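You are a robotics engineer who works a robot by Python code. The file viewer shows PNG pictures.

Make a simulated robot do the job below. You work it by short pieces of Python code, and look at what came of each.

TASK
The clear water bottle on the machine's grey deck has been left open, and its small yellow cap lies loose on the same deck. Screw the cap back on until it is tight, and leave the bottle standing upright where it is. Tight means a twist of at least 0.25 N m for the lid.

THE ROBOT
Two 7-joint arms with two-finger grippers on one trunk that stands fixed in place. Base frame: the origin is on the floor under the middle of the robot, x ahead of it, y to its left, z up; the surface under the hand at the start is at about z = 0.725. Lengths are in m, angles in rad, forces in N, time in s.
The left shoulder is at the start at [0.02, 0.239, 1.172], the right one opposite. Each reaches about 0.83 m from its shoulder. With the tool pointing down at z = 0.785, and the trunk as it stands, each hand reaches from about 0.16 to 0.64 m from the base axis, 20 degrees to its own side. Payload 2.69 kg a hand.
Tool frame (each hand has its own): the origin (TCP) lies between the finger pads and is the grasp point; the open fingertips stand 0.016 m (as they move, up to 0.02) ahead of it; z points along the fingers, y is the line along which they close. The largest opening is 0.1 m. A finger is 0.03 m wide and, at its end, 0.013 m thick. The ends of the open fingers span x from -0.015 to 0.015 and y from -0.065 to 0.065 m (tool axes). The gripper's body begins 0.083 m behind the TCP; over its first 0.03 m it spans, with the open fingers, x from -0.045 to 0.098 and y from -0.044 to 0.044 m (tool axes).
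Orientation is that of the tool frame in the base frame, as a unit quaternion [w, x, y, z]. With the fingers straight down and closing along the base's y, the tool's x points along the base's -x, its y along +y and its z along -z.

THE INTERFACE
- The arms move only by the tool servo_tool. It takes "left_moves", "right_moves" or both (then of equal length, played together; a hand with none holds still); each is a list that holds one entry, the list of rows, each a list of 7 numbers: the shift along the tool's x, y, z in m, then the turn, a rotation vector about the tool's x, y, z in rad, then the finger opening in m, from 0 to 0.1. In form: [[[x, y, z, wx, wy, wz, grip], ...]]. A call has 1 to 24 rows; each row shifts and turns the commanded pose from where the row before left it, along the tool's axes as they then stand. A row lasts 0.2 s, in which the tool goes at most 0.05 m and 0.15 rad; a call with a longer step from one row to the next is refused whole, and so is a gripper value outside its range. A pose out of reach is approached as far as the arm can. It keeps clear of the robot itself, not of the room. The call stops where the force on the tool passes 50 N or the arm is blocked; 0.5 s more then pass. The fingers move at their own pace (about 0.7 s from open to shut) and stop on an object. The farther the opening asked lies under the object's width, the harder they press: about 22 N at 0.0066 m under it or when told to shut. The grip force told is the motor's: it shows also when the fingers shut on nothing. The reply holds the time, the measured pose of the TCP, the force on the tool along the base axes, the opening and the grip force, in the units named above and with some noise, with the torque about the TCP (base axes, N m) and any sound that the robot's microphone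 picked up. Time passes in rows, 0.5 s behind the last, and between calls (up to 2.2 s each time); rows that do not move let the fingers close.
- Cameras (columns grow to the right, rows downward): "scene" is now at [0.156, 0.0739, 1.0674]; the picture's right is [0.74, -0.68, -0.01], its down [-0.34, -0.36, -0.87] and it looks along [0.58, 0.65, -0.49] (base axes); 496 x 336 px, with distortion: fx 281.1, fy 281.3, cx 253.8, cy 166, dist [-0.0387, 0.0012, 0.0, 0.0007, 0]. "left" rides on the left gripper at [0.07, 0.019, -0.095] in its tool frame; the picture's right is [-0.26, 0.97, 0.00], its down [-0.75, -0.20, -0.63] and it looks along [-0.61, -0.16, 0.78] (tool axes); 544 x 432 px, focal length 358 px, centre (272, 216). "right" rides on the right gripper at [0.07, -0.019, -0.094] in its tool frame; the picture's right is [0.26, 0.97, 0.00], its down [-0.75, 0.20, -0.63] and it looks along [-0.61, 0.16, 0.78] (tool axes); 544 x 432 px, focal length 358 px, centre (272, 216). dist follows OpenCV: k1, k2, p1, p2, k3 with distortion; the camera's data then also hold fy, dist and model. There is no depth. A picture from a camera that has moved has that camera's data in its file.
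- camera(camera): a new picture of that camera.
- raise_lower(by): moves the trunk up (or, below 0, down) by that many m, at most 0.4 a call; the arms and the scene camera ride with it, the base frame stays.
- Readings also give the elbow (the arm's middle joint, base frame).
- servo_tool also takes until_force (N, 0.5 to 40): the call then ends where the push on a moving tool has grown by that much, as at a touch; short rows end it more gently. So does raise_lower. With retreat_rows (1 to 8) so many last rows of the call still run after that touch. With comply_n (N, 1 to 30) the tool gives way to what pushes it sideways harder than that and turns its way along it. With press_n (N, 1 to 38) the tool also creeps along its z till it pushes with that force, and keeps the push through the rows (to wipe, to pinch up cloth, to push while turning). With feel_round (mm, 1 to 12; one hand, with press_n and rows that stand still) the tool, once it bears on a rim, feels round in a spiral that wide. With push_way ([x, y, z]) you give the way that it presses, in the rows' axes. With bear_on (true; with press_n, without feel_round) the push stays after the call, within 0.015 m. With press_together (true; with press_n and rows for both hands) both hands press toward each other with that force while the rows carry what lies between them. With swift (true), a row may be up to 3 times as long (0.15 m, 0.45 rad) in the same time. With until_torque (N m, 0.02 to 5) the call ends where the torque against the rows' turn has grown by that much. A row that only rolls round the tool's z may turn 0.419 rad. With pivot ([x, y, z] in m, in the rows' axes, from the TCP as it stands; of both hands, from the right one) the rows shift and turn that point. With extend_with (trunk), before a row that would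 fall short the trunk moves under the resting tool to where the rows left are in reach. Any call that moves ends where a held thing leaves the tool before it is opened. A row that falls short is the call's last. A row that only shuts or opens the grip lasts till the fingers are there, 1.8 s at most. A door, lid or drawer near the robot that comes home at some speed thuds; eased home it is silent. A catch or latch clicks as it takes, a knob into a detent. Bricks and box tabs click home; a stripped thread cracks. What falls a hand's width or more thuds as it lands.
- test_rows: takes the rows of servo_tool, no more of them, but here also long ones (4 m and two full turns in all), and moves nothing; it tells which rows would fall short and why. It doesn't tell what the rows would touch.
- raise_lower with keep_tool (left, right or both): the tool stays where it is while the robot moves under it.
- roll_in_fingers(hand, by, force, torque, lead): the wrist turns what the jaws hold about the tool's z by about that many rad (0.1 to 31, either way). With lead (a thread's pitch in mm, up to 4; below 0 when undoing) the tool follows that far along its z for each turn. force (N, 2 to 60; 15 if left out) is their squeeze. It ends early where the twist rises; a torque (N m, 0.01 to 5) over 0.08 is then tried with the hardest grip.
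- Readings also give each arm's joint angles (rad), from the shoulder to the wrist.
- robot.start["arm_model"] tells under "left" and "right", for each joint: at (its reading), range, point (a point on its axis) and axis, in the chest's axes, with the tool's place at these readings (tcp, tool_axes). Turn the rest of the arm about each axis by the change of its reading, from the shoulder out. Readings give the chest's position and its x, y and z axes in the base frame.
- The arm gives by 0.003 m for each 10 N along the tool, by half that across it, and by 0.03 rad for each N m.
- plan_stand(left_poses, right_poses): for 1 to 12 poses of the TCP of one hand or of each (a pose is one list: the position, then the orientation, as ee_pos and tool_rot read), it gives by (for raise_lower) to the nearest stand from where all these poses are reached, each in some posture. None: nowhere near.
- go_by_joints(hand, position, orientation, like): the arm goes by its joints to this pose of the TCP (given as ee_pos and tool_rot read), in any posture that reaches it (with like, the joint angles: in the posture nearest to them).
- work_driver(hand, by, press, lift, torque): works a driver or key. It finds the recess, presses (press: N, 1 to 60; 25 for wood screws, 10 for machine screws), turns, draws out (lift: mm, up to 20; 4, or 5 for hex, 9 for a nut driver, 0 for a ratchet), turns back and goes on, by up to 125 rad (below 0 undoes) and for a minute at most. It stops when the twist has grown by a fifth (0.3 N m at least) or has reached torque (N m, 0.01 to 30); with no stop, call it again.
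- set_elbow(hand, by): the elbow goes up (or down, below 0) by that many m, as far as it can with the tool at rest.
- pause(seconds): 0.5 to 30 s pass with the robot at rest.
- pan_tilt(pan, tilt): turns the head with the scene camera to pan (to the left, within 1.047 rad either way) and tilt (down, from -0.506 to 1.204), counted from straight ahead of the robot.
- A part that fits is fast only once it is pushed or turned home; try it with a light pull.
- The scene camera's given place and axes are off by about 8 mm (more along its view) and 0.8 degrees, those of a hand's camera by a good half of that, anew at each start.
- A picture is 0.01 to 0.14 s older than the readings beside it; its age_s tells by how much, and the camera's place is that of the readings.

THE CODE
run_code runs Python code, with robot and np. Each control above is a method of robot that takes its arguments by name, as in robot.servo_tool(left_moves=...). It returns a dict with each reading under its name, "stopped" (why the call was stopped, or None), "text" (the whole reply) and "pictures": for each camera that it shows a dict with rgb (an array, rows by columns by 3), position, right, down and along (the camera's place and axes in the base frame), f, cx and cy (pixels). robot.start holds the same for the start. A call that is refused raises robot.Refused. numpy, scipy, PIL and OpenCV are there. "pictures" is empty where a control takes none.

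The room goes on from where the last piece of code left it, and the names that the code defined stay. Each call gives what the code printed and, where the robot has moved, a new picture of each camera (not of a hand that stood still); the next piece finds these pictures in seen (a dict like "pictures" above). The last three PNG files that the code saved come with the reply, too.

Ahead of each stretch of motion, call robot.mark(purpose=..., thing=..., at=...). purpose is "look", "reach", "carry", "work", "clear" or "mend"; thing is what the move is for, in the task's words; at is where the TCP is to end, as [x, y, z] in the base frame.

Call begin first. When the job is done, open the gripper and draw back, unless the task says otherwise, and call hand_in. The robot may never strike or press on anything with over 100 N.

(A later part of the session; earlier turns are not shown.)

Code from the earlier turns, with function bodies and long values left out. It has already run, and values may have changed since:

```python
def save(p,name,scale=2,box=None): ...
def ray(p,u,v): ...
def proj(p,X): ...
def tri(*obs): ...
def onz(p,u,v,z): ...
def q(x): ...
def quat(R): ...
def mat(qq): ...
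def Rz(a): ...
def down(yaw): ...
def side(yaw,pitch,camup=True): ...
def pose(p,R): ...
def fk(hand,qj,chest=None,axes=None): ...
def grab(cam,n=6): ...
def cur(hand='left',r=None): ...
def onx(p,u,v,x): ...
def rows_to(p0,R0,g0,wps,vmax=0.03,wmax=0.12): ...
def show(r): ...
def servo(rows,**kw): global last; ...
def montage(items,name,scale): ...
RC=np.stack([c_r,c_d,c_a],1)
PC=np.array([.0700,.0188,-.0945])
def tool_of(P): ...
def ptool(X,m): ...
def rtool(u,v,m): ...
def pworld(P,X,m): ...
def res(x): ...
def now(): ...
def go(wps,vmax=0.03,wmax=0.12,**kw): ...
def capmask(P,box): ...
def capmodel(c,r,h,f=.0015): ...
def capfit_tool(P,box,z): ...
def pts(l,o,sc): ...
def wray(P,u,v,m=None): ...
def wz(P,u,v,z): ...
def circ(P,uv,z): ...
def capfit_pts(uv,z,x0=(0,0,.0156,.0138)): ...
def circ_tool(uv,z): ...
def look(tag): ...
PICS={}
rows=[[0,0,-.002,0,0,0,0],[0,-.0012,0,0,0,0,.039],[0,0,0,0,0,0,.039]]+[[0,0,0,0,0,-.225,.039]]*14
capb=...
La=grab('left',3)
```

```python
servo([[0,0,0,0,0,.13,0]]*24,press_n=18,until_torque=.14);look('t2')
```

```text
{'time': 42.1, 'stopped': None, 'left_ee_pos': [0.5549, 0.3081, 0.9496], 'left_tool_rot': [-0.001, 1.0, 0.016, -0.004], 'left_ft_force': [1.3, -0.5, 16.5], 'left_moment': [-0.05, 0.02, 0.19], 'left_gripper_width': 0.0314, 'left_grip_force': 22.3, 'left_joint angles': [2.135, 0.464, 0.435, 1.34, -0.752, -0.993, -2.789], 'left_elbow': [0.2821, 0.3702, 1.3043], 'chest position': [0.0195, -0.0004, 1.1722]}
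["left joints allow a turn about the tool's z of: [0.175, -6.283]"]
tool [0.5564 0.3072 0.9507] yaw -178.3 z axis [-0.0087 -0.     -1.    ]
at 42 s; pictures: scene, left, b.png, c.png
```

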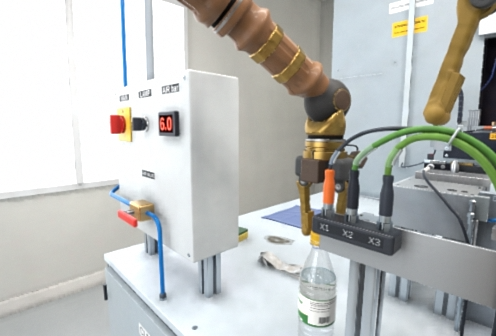

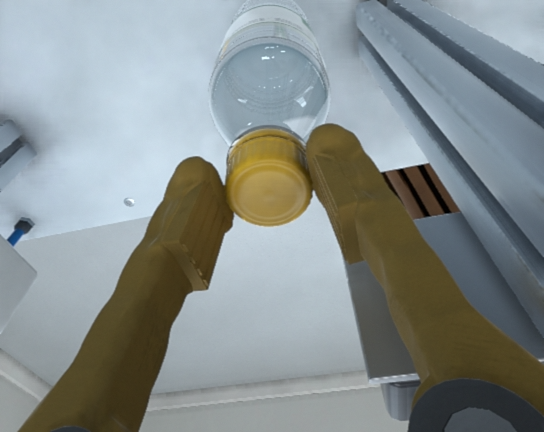

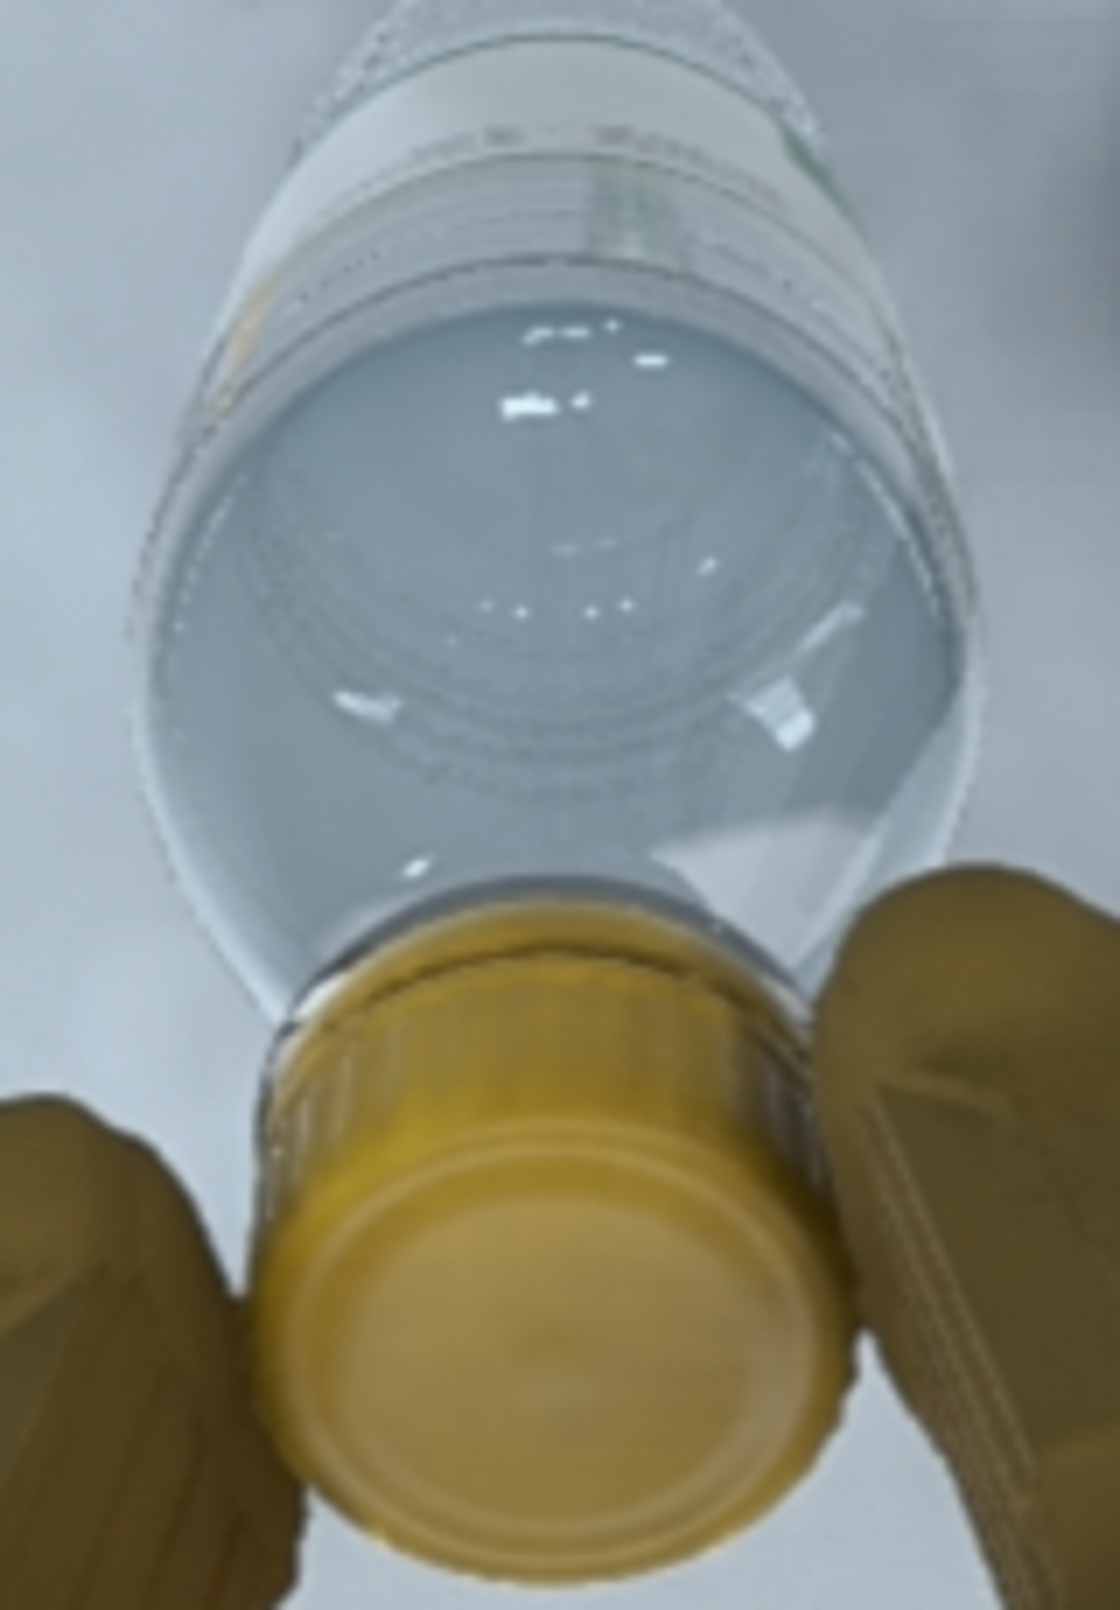

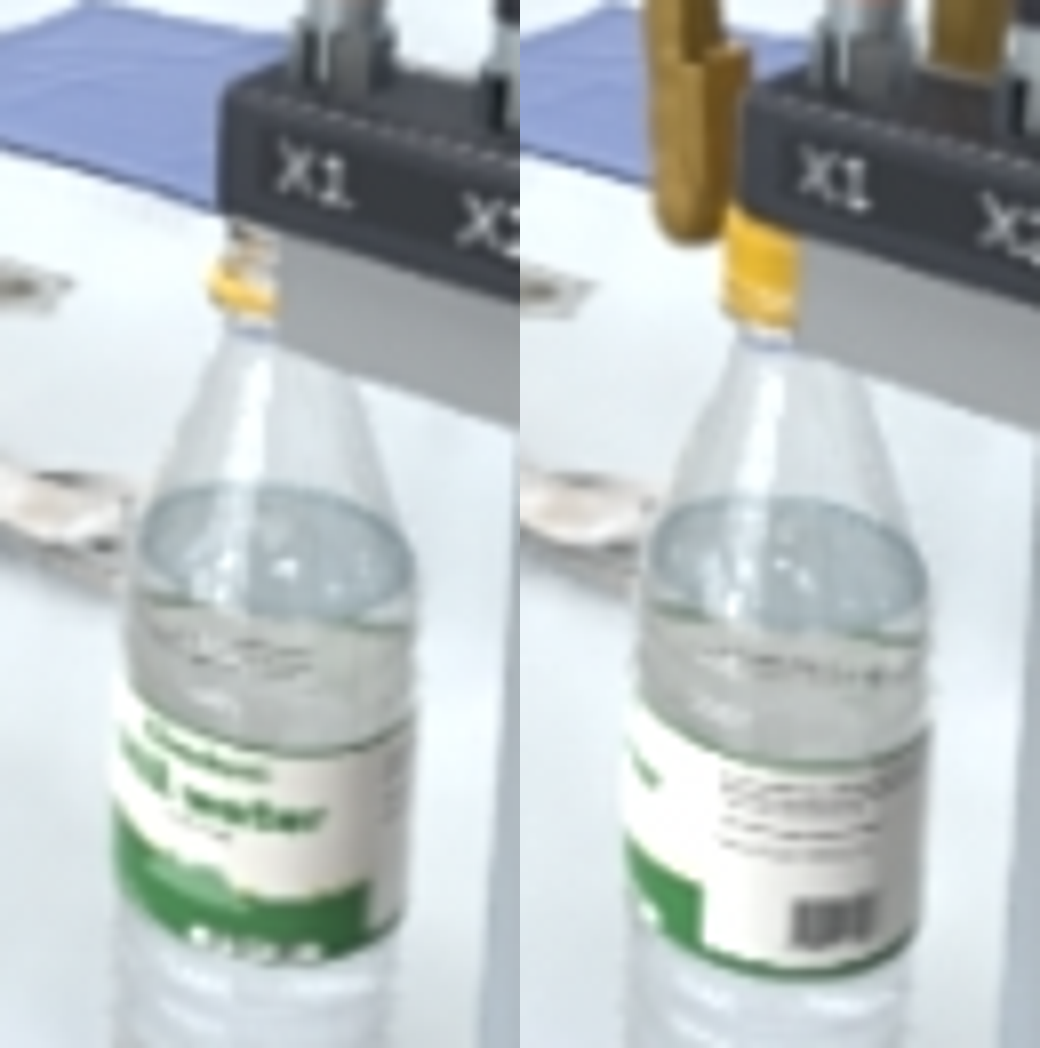

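```python
rows=[[.0006,-.0001,0,0,.003,0,0]]*5
p,R=now();Rk=R.copy()
for i in range(11):
    rows.append([*map(float,Rk.T@np.array([0,.002/11,0])),0,0,-.149,0]);Rk=Rk@Rz(-.149)
servo(rows,press_n=1.5);look('b2')
```

```text
{'time': 45.9, 'stopped': None, 'left_ee_pos': [0.5563, 0.3119, 0.9499], 'left_tool_rot': [0.0, 0.676, 0.737, -0.001], 'left_ft_force': [1.0, 0.3, 0.1], 'left_moment': [0.01, -0.04, -0.06], 'left_gripper_width': 0.0314, 'left_grip_force': 21.6, 'left_joint angles': [2.203, 0.272, 0.129, 1.347, -0.344, -0.866, -1.405], 'left_elbow': [0.2854, 0.322, 1.3339], 'chest position': [0.0214, 0.0006, 1.1711]}
["left joints allow a turn about the tool's z of: [1.92, -5.061]"]
tool [0.5565 0.3123 0.9517] yaw -84.9 z axis [ 3.0e-04 -2.1e-03 -1.0e+00]
at 46 s; pictures: scene, left, b.png, c.png
```

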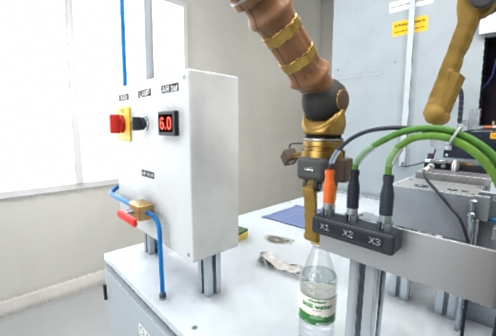

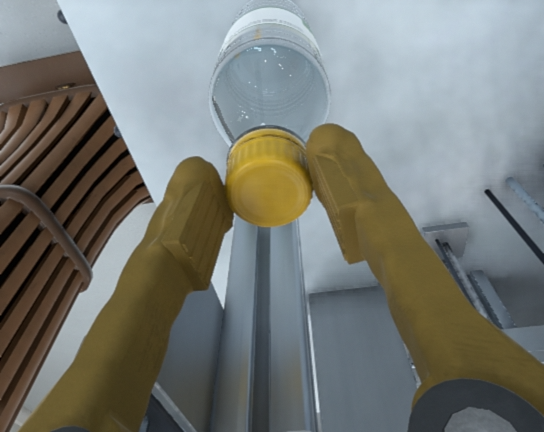

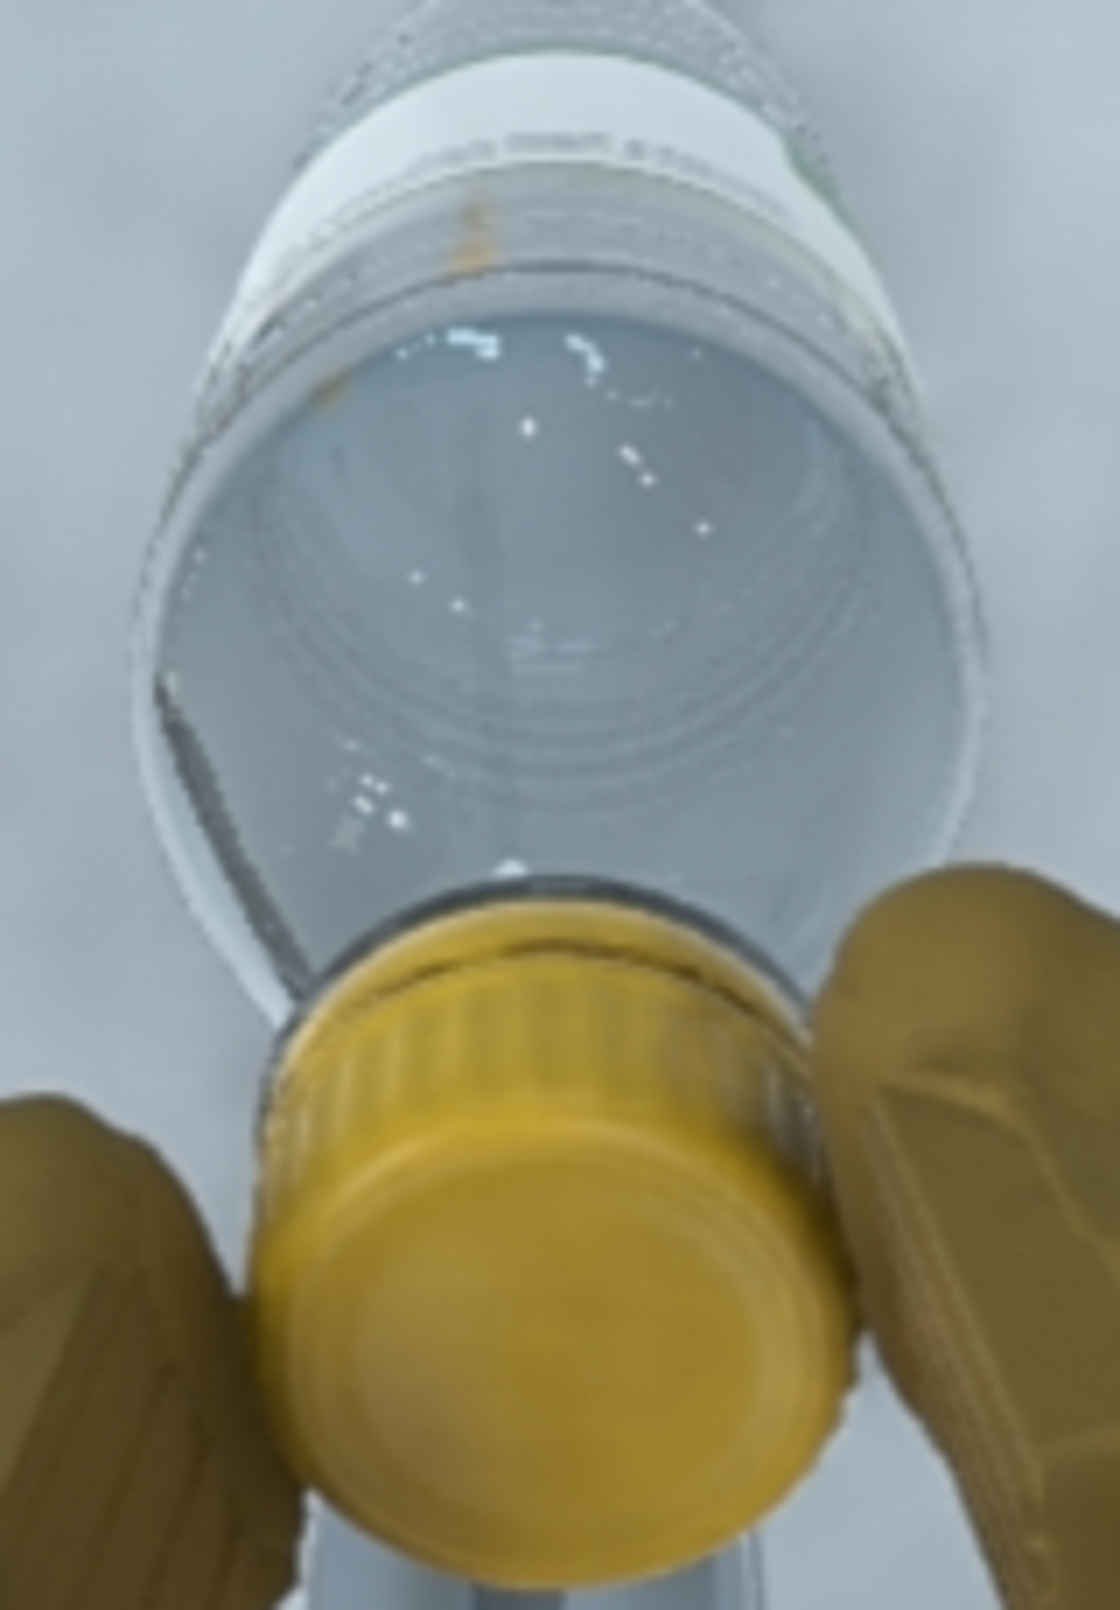

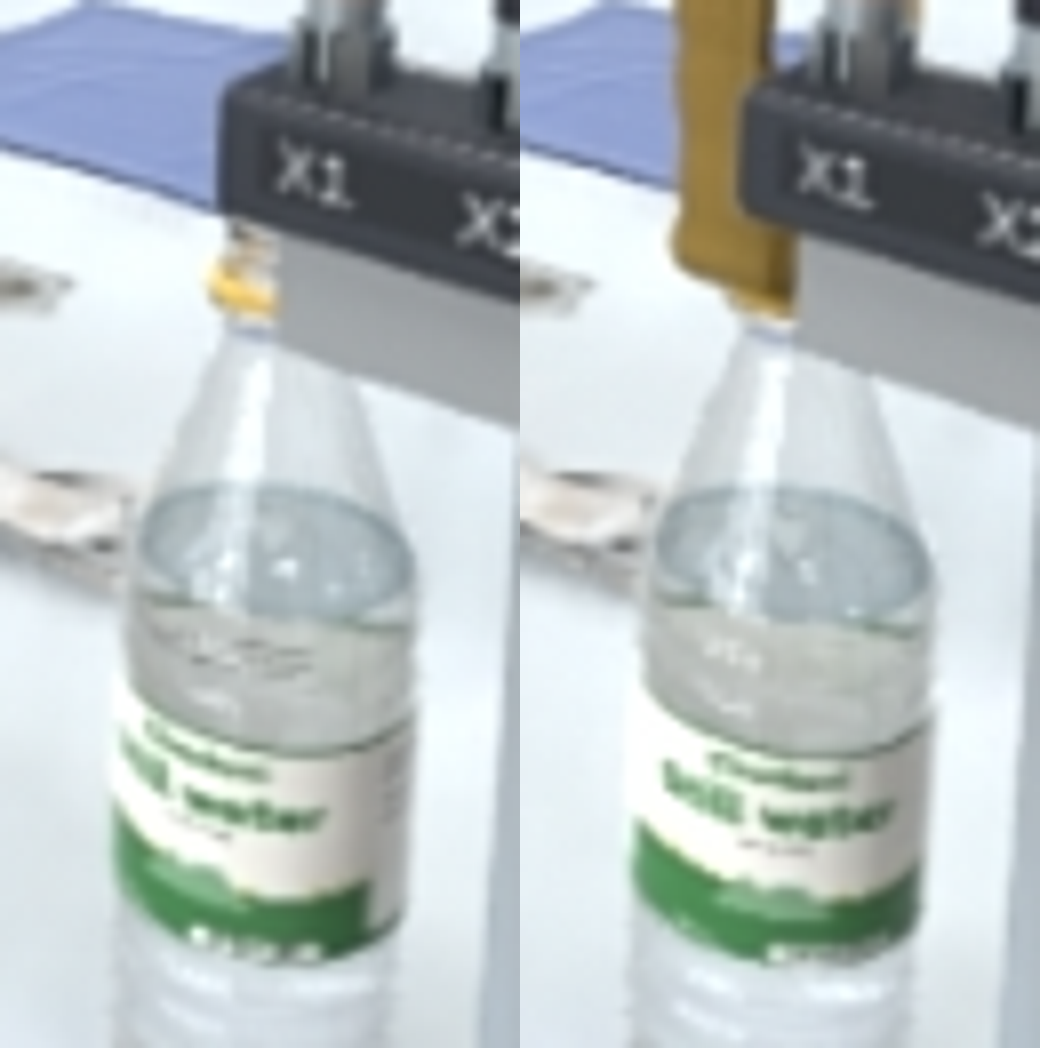

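```python
def comp_rows(dN,n,R):
    d=R.T@np.array([-.00013,.00006,0])*dN/n;w=R.T@np.array([0,.0006,0])*dN/n
    return [[*map(float,d),*map(float,w),0]]*n
p,R=now()
robot.mark(purpose='work',thing='yellow cap',at=[.556,.311,.95])
servo(comp_rows(30,5,R)+[[0,0,0,0,0,0,0]]*2,press_n=30);look('p3')
```

```text
{'time': 47.5, 'stopped': None, 'left_ee_pos': [0.556, 0.312, 0.9498], 'left_tool_rot': [0.0, 0.675, 0.738, 0.002], 'left_ft_force': [2.2, 0.3, 30.6], 'left_moment': [-0.1, -0.09, -0.02], 'left_gripper_width': 0.0314, 'left_grip_force': 21.6, 'left_joint angles': [2.194, 0.271, 0.127, 1.337, -0.344, -0.867, -1.403], 'left_elbow': [0.2899, 0.3216, 1.3308], 'chest position': [0.0179, -0.0005, 1.1722]}
["left joints allow a turn about the tool's z of: [1.92, -5.061]"]
tool [0.5576 0.3117 0.9522] yaw -84.7 z axis [ 0.0013  0.0022 -1.    ]
at 48 s; pictures: scene, b.png, c.png
```

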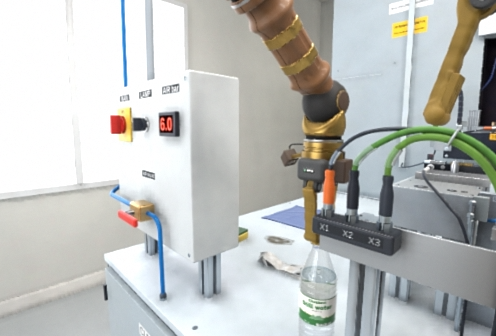

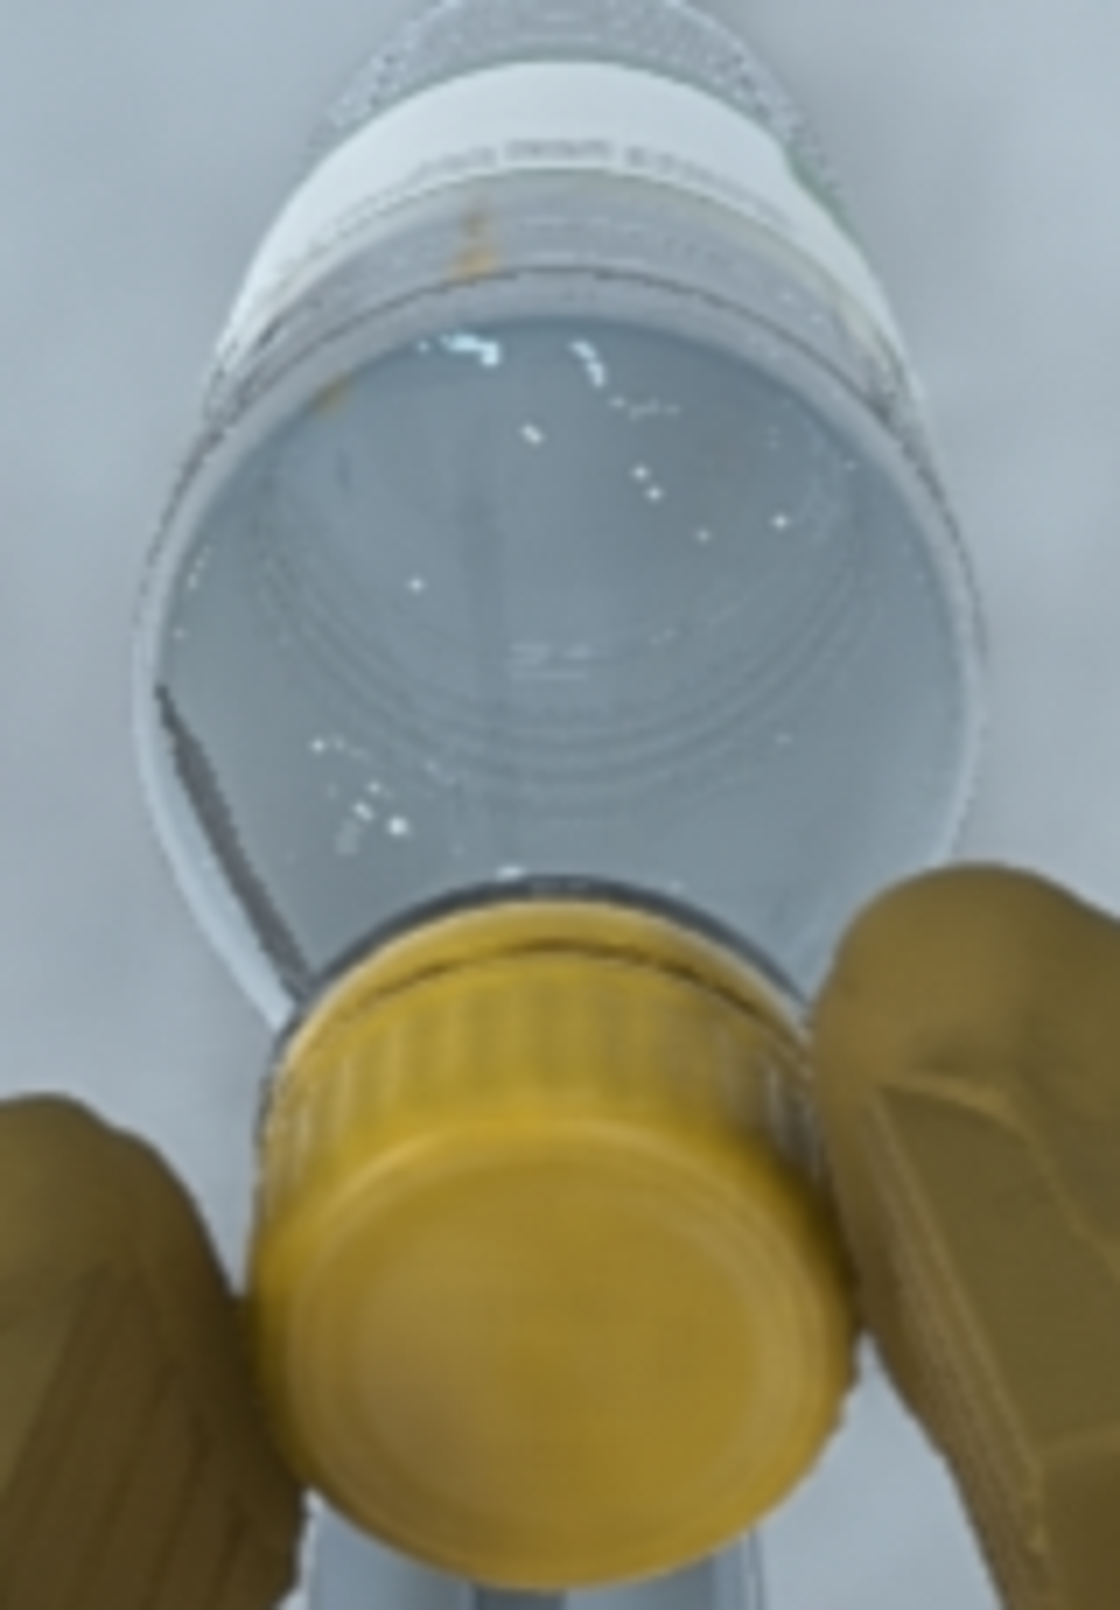

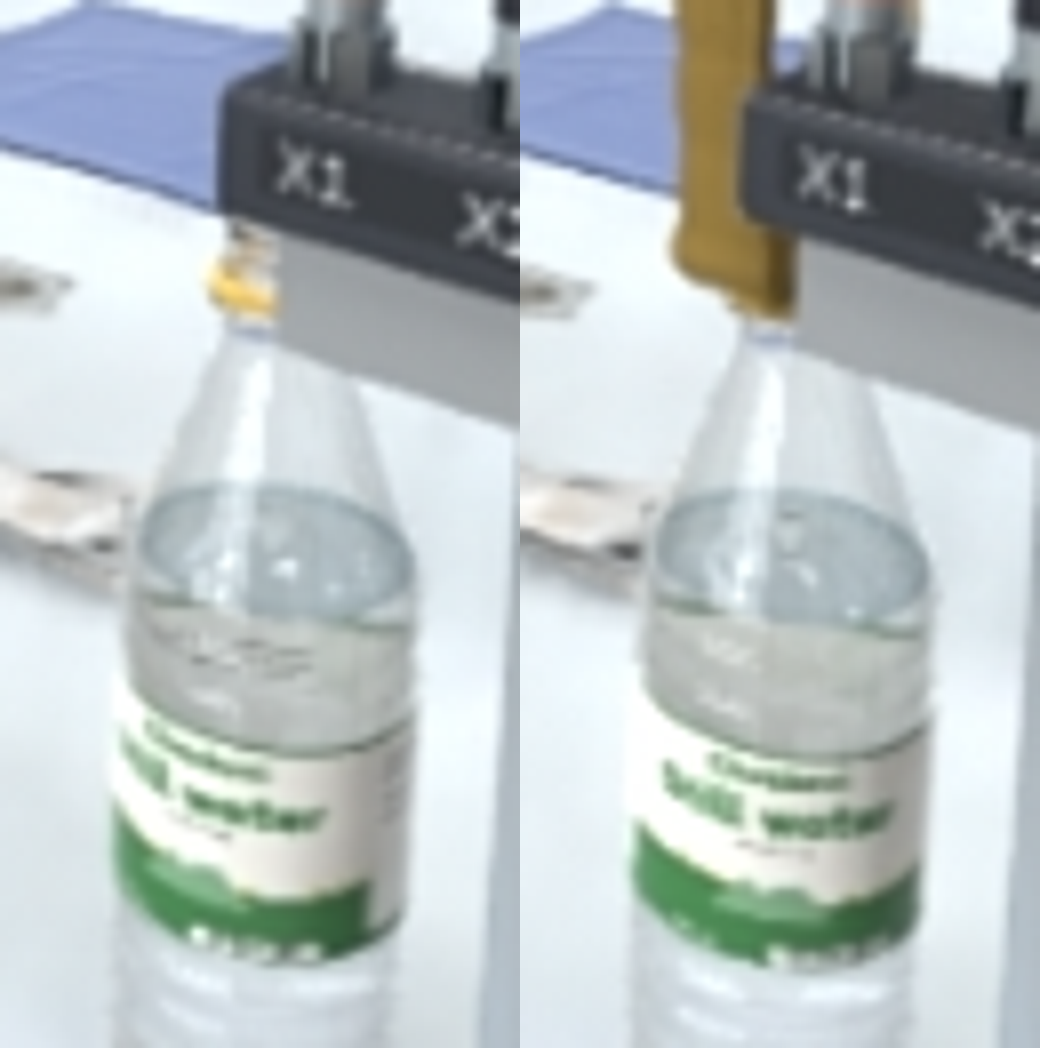

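```python
servo([[0,0,0,0,0,.06,0]]*8,press_n=35,until_torque=.5);look('t3')
r=robot.pause(seconds=.5);show(r)
```

```text
{'time': 50.1, 'stopped': None, 'left_ee_pos': [0.5551, 0.3112, 0.9495], 'left_tool_rot': [0.0, 0.826, 0.563, 0.0], 'left_ft_force': [-0.8, 0.3, 36.5], 'left_moment': [-0.03, 0.08, 0.27], 'left_gripper_width': 0.0314, 'left_grip_force': 21.9, 'left_joint angles': [2.183, 0.333, 0.216, 1.34, -0.475, -0.894, -1.785], 'left_elbow': [0.2883, 0.34, 1.3243], 'chest position': [0.0173, -0.0008, 1.1718]}
["left joints allow a turn about the tool's z of: [1.396, -5.585]"]
tool [0.5564 0.3109 0.9508] yaw -111.3 z axis [ 1.3e-03  5.0e-04 -1.0e+00]
{'time': 50.6, 'stopped': None, 'left_ee_pos': [0.5551, 0.3112, 0.9494], 'left_tool_rot': [0.0, 0.827, 0.563, 0.0], 'left_ft_force': [-0.2, 0.5, 34.8], 'left_moment': [0.0, 0.0, 0.25], 'left_gripper_width': 0.0314, 'left_grip_force': 21.7, 'left_joint angles': [2.183, 0.335, 0.216, 1.34, -0.476, -0.894, -1.789], 'left_elbow': [0.2892, 0.3404, 1.3255], 'chest position': [0.0173, -0.0008, 1.1718]}
at 51 s; pictures: scene, left, b.png, c.png
```

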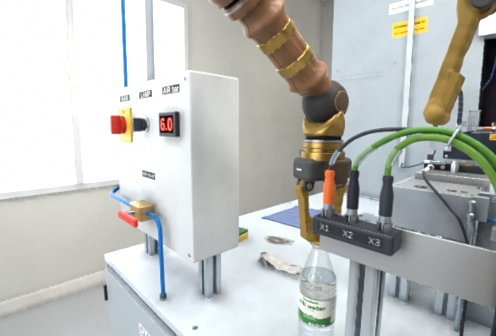

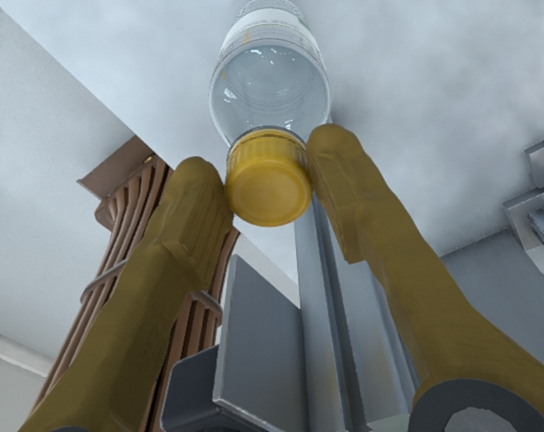

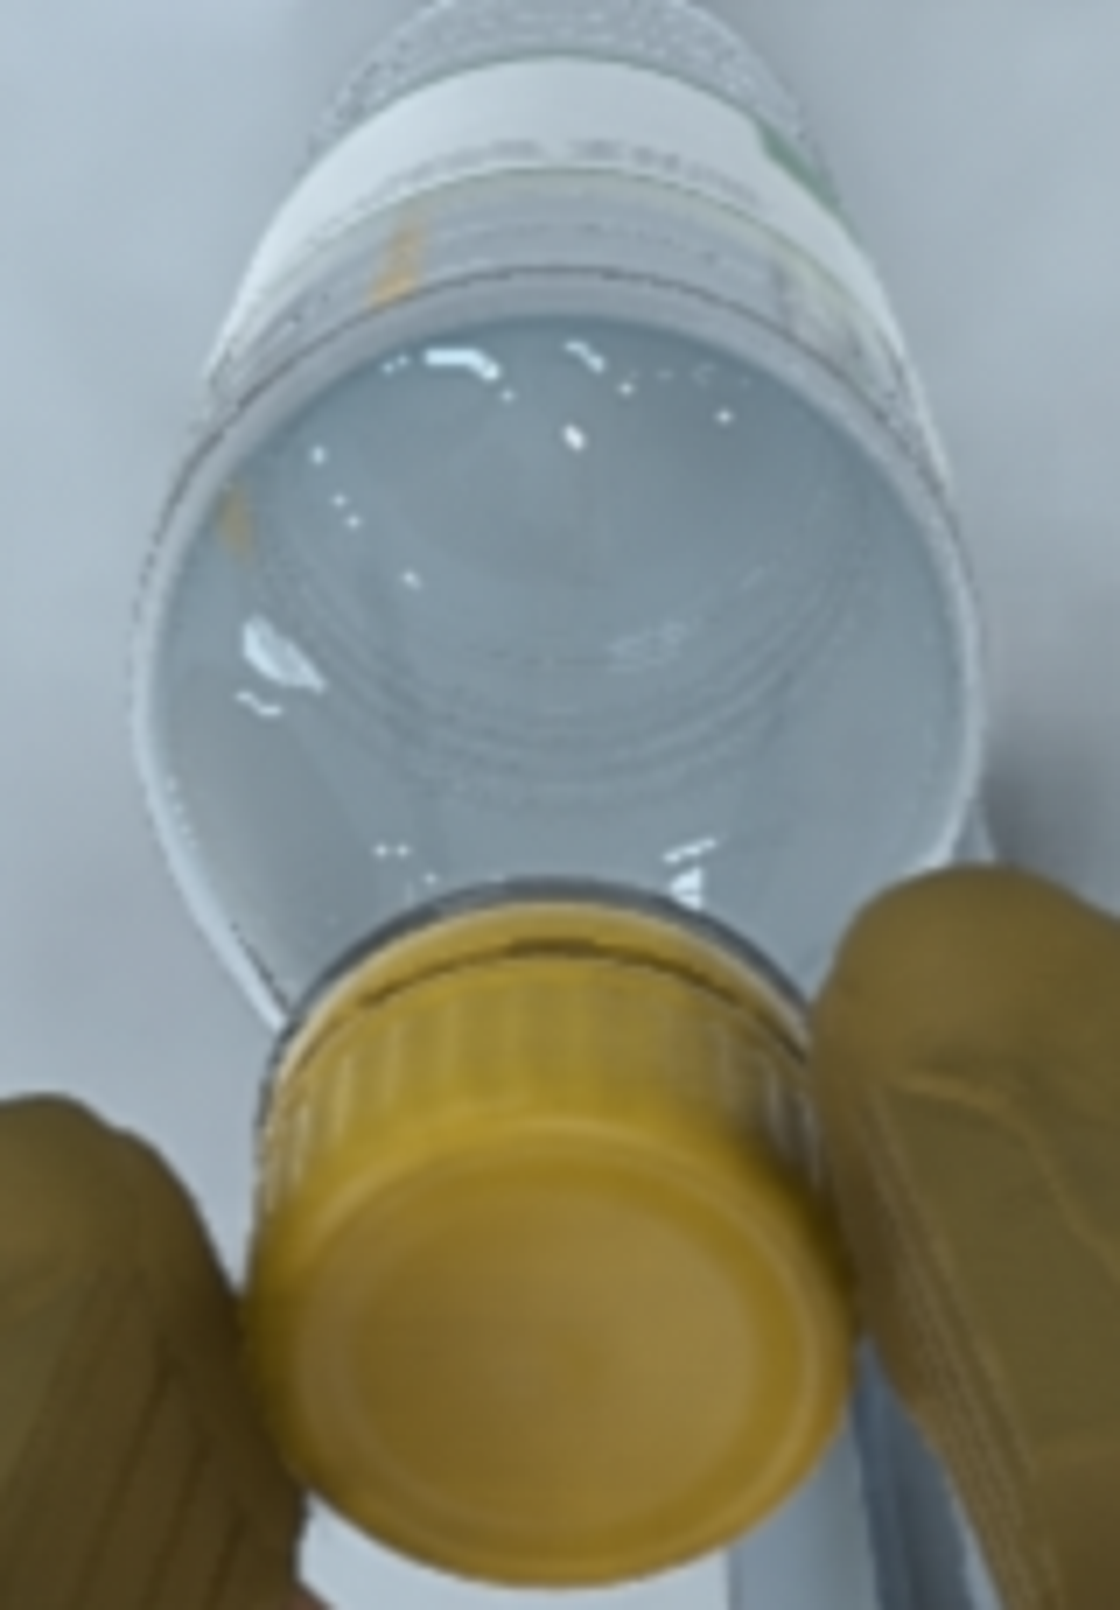

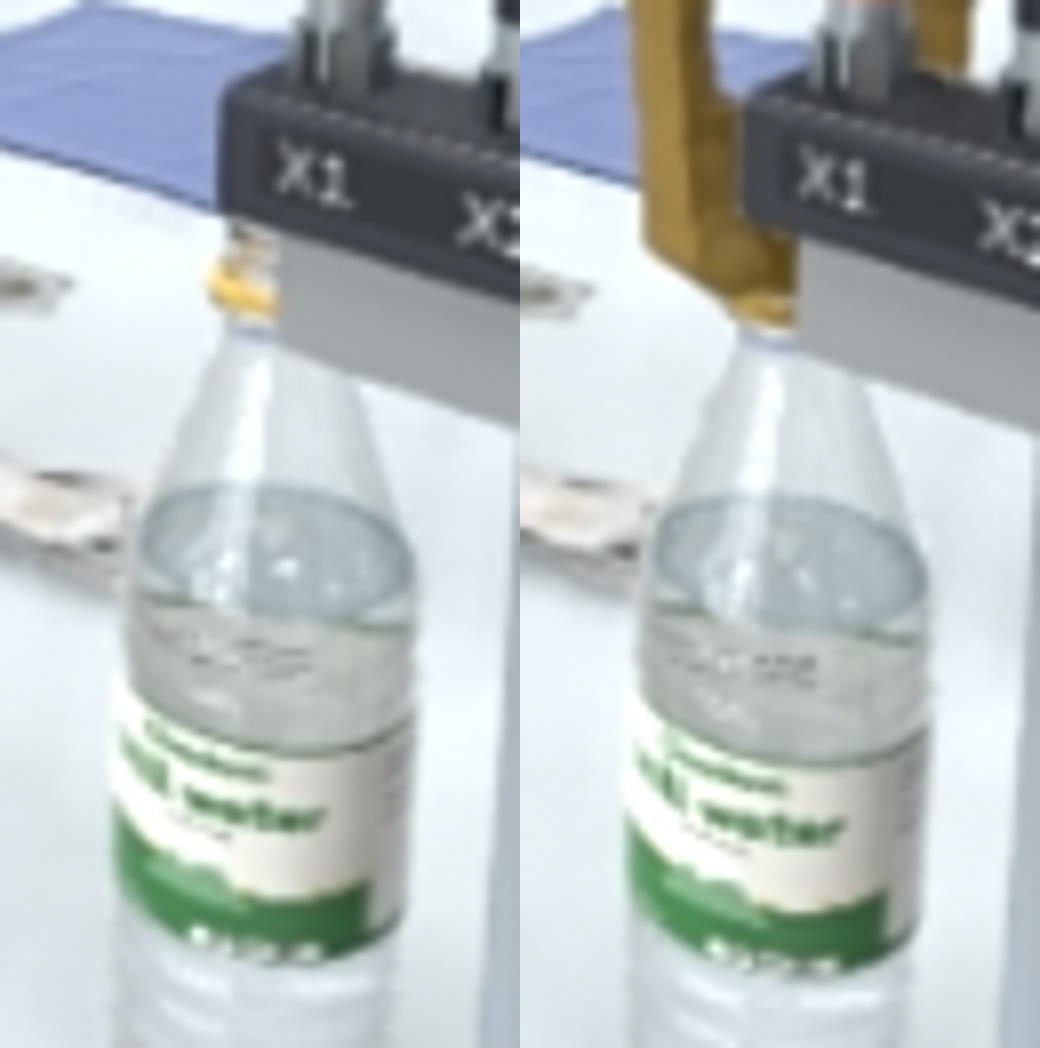

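```python
ms=[]
for i in range(4):
    r=robot.pause(seconds=.5);ms.append(r['left_moment']+r['left_ft_force']);print(r['time'],ms[-1])
print(np.mean(ms,0));print(r['text'])
```

```text
51.1 [-0.02, 0.06, 0.22, -0.1, -0.1, 34.9]
51.6 [-0.01, 0.03, 0.22, -0.8, -0.4, 34.4]
52.1 [0.0, 0.04, 0.17, 0.4, -0.1, 35.4]
52.6 [0.0, 0.05, 0.08, 0.0, -0.6, 34.7]
[-7.500e-03  4.500e-02  1.725e-01 -1.250e-01 -3.000e-01  3.485e+01]
time: 52.6
left_ee_pos: [0.5551, 0.3112, 0.9494]
left_tool_rot: [0.0, 0.828, 0.56, 0.001]
left_ft_force: [0.0, -0.6, 34.7]
left_mean force: [-0.26, 0.04, 34.58]
left_moment: [0.0, 0.05, 0.08]
left_gripper_width: 0.0314
left_grip_force: 22.1
left_joint angles: [2.182, 0.335, 0.218, 1.34, -0.478, -0.894, -1.794]
left_elbow: [0.2892, 0.3404, 1.3255]
right_ee_pos: [0.4224, 0.0674, 1.1336]
right_tool_rot: [0.001, 0.0, 1.0, 0.0]
right_ft_force: [-0.1, -0.6, -0.4]
right_mean force: [-0.12, -0.07, -0.2]
right_moment: [-0.01, 0.04, 0.0]
right_gripper_width: 0.1
right_grip_force: 0.1
right_joint angles: [2.072, 0.01, 1.471, 1.356, 2.063, 1.59, -1.817]
right_elbow: [0.3051, -0.212, 1.3248]
trunk travel left (down, up): [-0.399, 0.291]
chest position: [0.0174, -0.0007, 1.1718]
chest axes: [[0.9999, 0.0, -0.0147], [0.0, 1.0, 0.0013], [0.0147, -0.0013, 0.9999]]
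head pan, tilt: [0.799, 0.119]
at 53 s; pictures: scene
```

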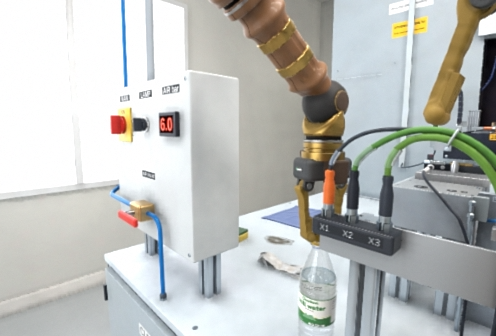

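```python
p,R=now()
rows=[[a[0],a[1],a[2]+.001,*a[3:]] for a in comp_rows(9,3,R)]
r=servo(rows)
if 38<r['left_ft_force'][2]<46.5:
    servo([[0,0,0,0,0,.045,0]]*8,until_torque=.31)
look('t4')
```

```text
{'time': 53.8, 'stopped': None, 'left_ee_pos': [0.5554, 0.311, 0.9492], 'left_tool_rot': [-0.002, 0.829, 0.559, -0.003], 'left_ft_force': [-2.0, 0.7, 40.4], 'left_moment': [-0.08, 0.04, 0.01], 'left_gripper_width': 0.0314, 'left_grip_force': 22.1, 'left_joint angles': [2.173, 0.335, 0.223, 1.325, -0.475, -0.908, -1.801], 'left_elbow': [0.2882, 0.3407, 1.3195], 'chest position': [0.0168, -0.0009, 1.1719]}
["left joints allow a turn about the tool's z of: [1.396, -5.585]"]
{'time': 56.4, 'stopped': None, 'left_ee_pos': [0.5539, 0.313, 0.9407], 'left_tool_rot': [-0.005, 0.914, 0.406, -0.006], 'left_ft_force': [-1.8, -0.3, 23.8], 'left_moment': [-0.04, 0.07, 0.18], 'left_gripper_width': 0.0308, 'left_grip_force': 22.0, 'left_joint angles': [2.149, 0.375, 0.283, 1.332, -0.569, -0.922, -2.094], 'left_elbow': [0.2906, 0.3499, 1.3142], 'chest position': [0.0179, -0.0008, 1.1711]}
["left joints allow a turn about the tool's z of: [1.047, -5.934]"]
tool [0.5541 0.3106 0.9417] yaw -132.0 z axis [-0.0152  0.0038 -0.9999]
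at 56 s; pictures: scene, left, b.png, c.png
```

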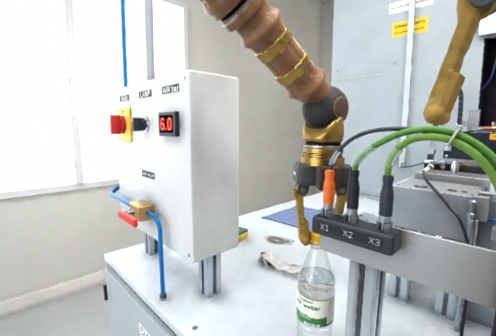

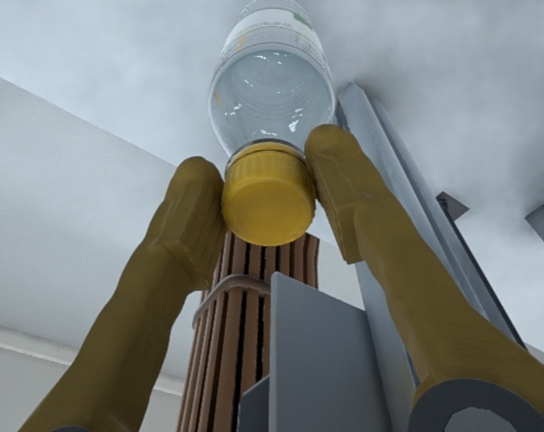

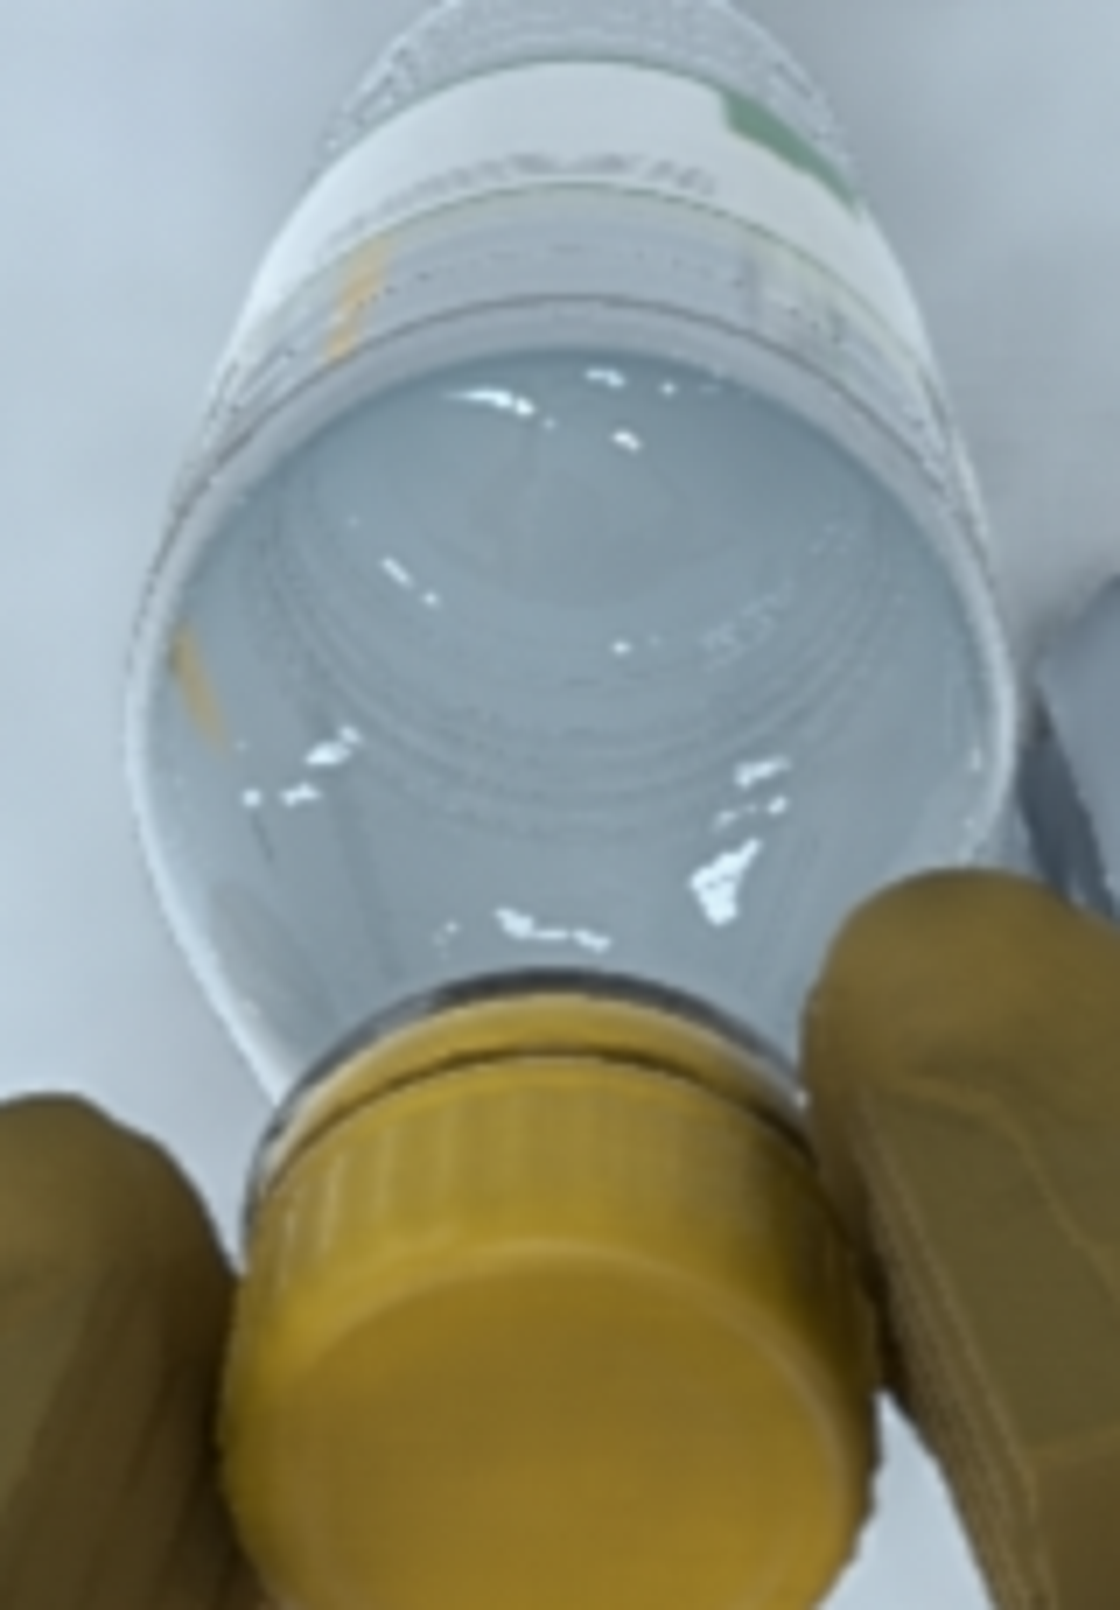

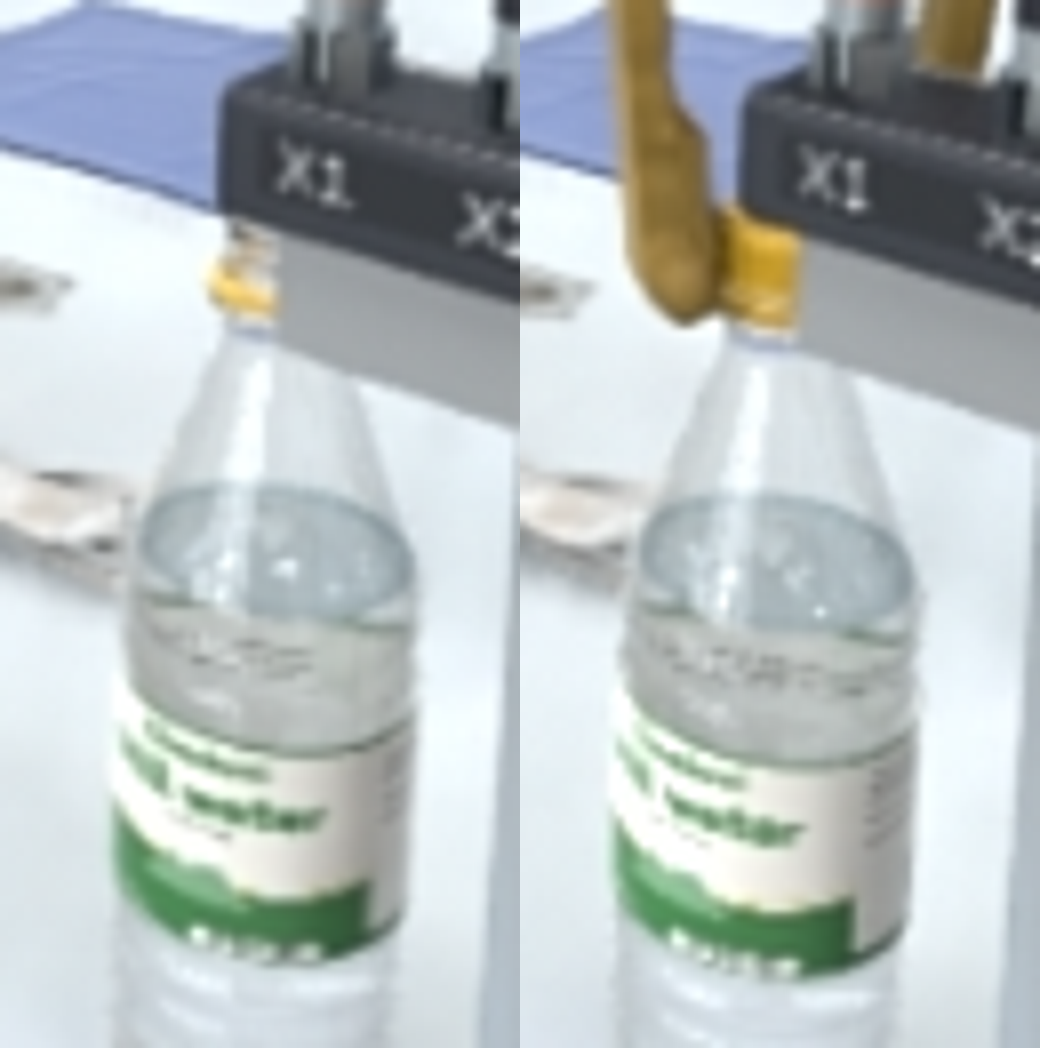

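```python
robot.mark(purpose='mend',thing='yellow cap',at=[.555,.311,.952])
p,R=now()
servo(comp_rows(-32,5,R)+[[0,0,0,0,0,0,0]],press_n=1)
servo([[0,0,-.0003,0,0,0,.040],[0,0,0,0,0,0,.040],[0,0,-.005,0,0,0,.040],[0,0,-.005,0,0,0,.040]])
look('rg')
def nowR():
    P=robot.camera(camera='right')['pictures']['right']
    Mi=np.diag([1,-1,1.]);RCr=Mi@RC@np.diag([-1,1,1.]);PCr=Mi@PC
    Rw=np.stack([P['right'],P['down'],P['along']],1);U,_,Vt=np.linalg.svd(Rw);R=U@Vt@RCr.T
    return np.array(P['position'])-R@PCr,R
pr,Rr=nowR();print(pr,Rr.round(2))
H=np.array([.40,.32,1.07])
for yaw in(50,60,75):
  for up in(False,True):
    Rg=side(yaw,0,up);G=H-[0,0,.125]
    rows=rows_to(pr,Rr,0,[(G-.08*Rg[:,2],Rg,.1),(G+.005*Rg[:,2],Rg,.1)],.04,.14)
    print(yaw,up,len(rows),robot.test_rows(right_moves=[rows])['text'])
```

```text
{'time': 57.9, 'stopped': None, 'left_ee_pos': [0.5559, 0.3135, 0.9389], 'left_tool_rot': [-0.005, 0.915, 0.403, -0.006], 'left_ft_force': [-1.7, 0.4, 0.4], 'left_moment': [0.09, 0.17, -0.02], 'left_gripper_width': 0.0308, 'left_grip_force': 22.2, 'left_joint angles': [2.15, 0.375, 0.286, 1.328, -0.571, -0.923, -2.101], 'left_elbow': [0.2906, 0.3499, 1.3142], 'chest position': [0.0208, -0.0004, 1.1701]}
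["left joints allow a turn about the tool's z of: [1.047, -5.934]"]
{'time': 60.1, 'stopped': None, 'left_ee_pos': [0.5575, 0.3121, 0.9495], 'left_tool_rot': [-0.002, 0.916, 0.4, -0.001], 'left_ft_force': [0.1, 0.0, 0.5], 'left_moment': [0.01, 0.02, 0.02], 'left_gripper_width': 0.0399, 'left_grip_force': 0.1, 'left_joint angles': [2.173, 0.377, 0.286, 1.337, -0.571, -0.927, -2.1], 'left_elbow': [0.2854, 0.3483, 1.3215], 'chest position': [0.0209, -0.0005, 1.1701]}
["left joints allow a turn about the tool's z of: [1.047, -5.934]"]
tool [0.5591 0.3114 0.9512] yaw -132.6 z axis [-0.0048  0.0021 -1.    ]
[0.4251577  0.06650207 1.13199041] [[-1.  0. -0.]
 [ 0.  1. -0.]
 [ 0. -0. -1.]]
50 False 16 right hand would fall short: row 16 (row 16: the arm would meet the robot's body; short by 0.01 m and 0.0 rad; the last pose is in reach with the trunk moved by -0.1 m; with extend_with the robot looks for a place from which the rows are in reach)
50 True 22 right hand would fall short: row 22 (row 22: the arm would meet the robot's body; short by 0.005 m and 0.0 rad; another posture of the arm reaches the last pose; with extend_with the robot looks for a place from which the rows are in reach)
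60 False 17 every row is in reach
60 True 21 every row is in reach
75 False 17 every row is in reach
75 True 20 every row is in reach
at 60 s; pictures: scene, left, b.png, c.png
```

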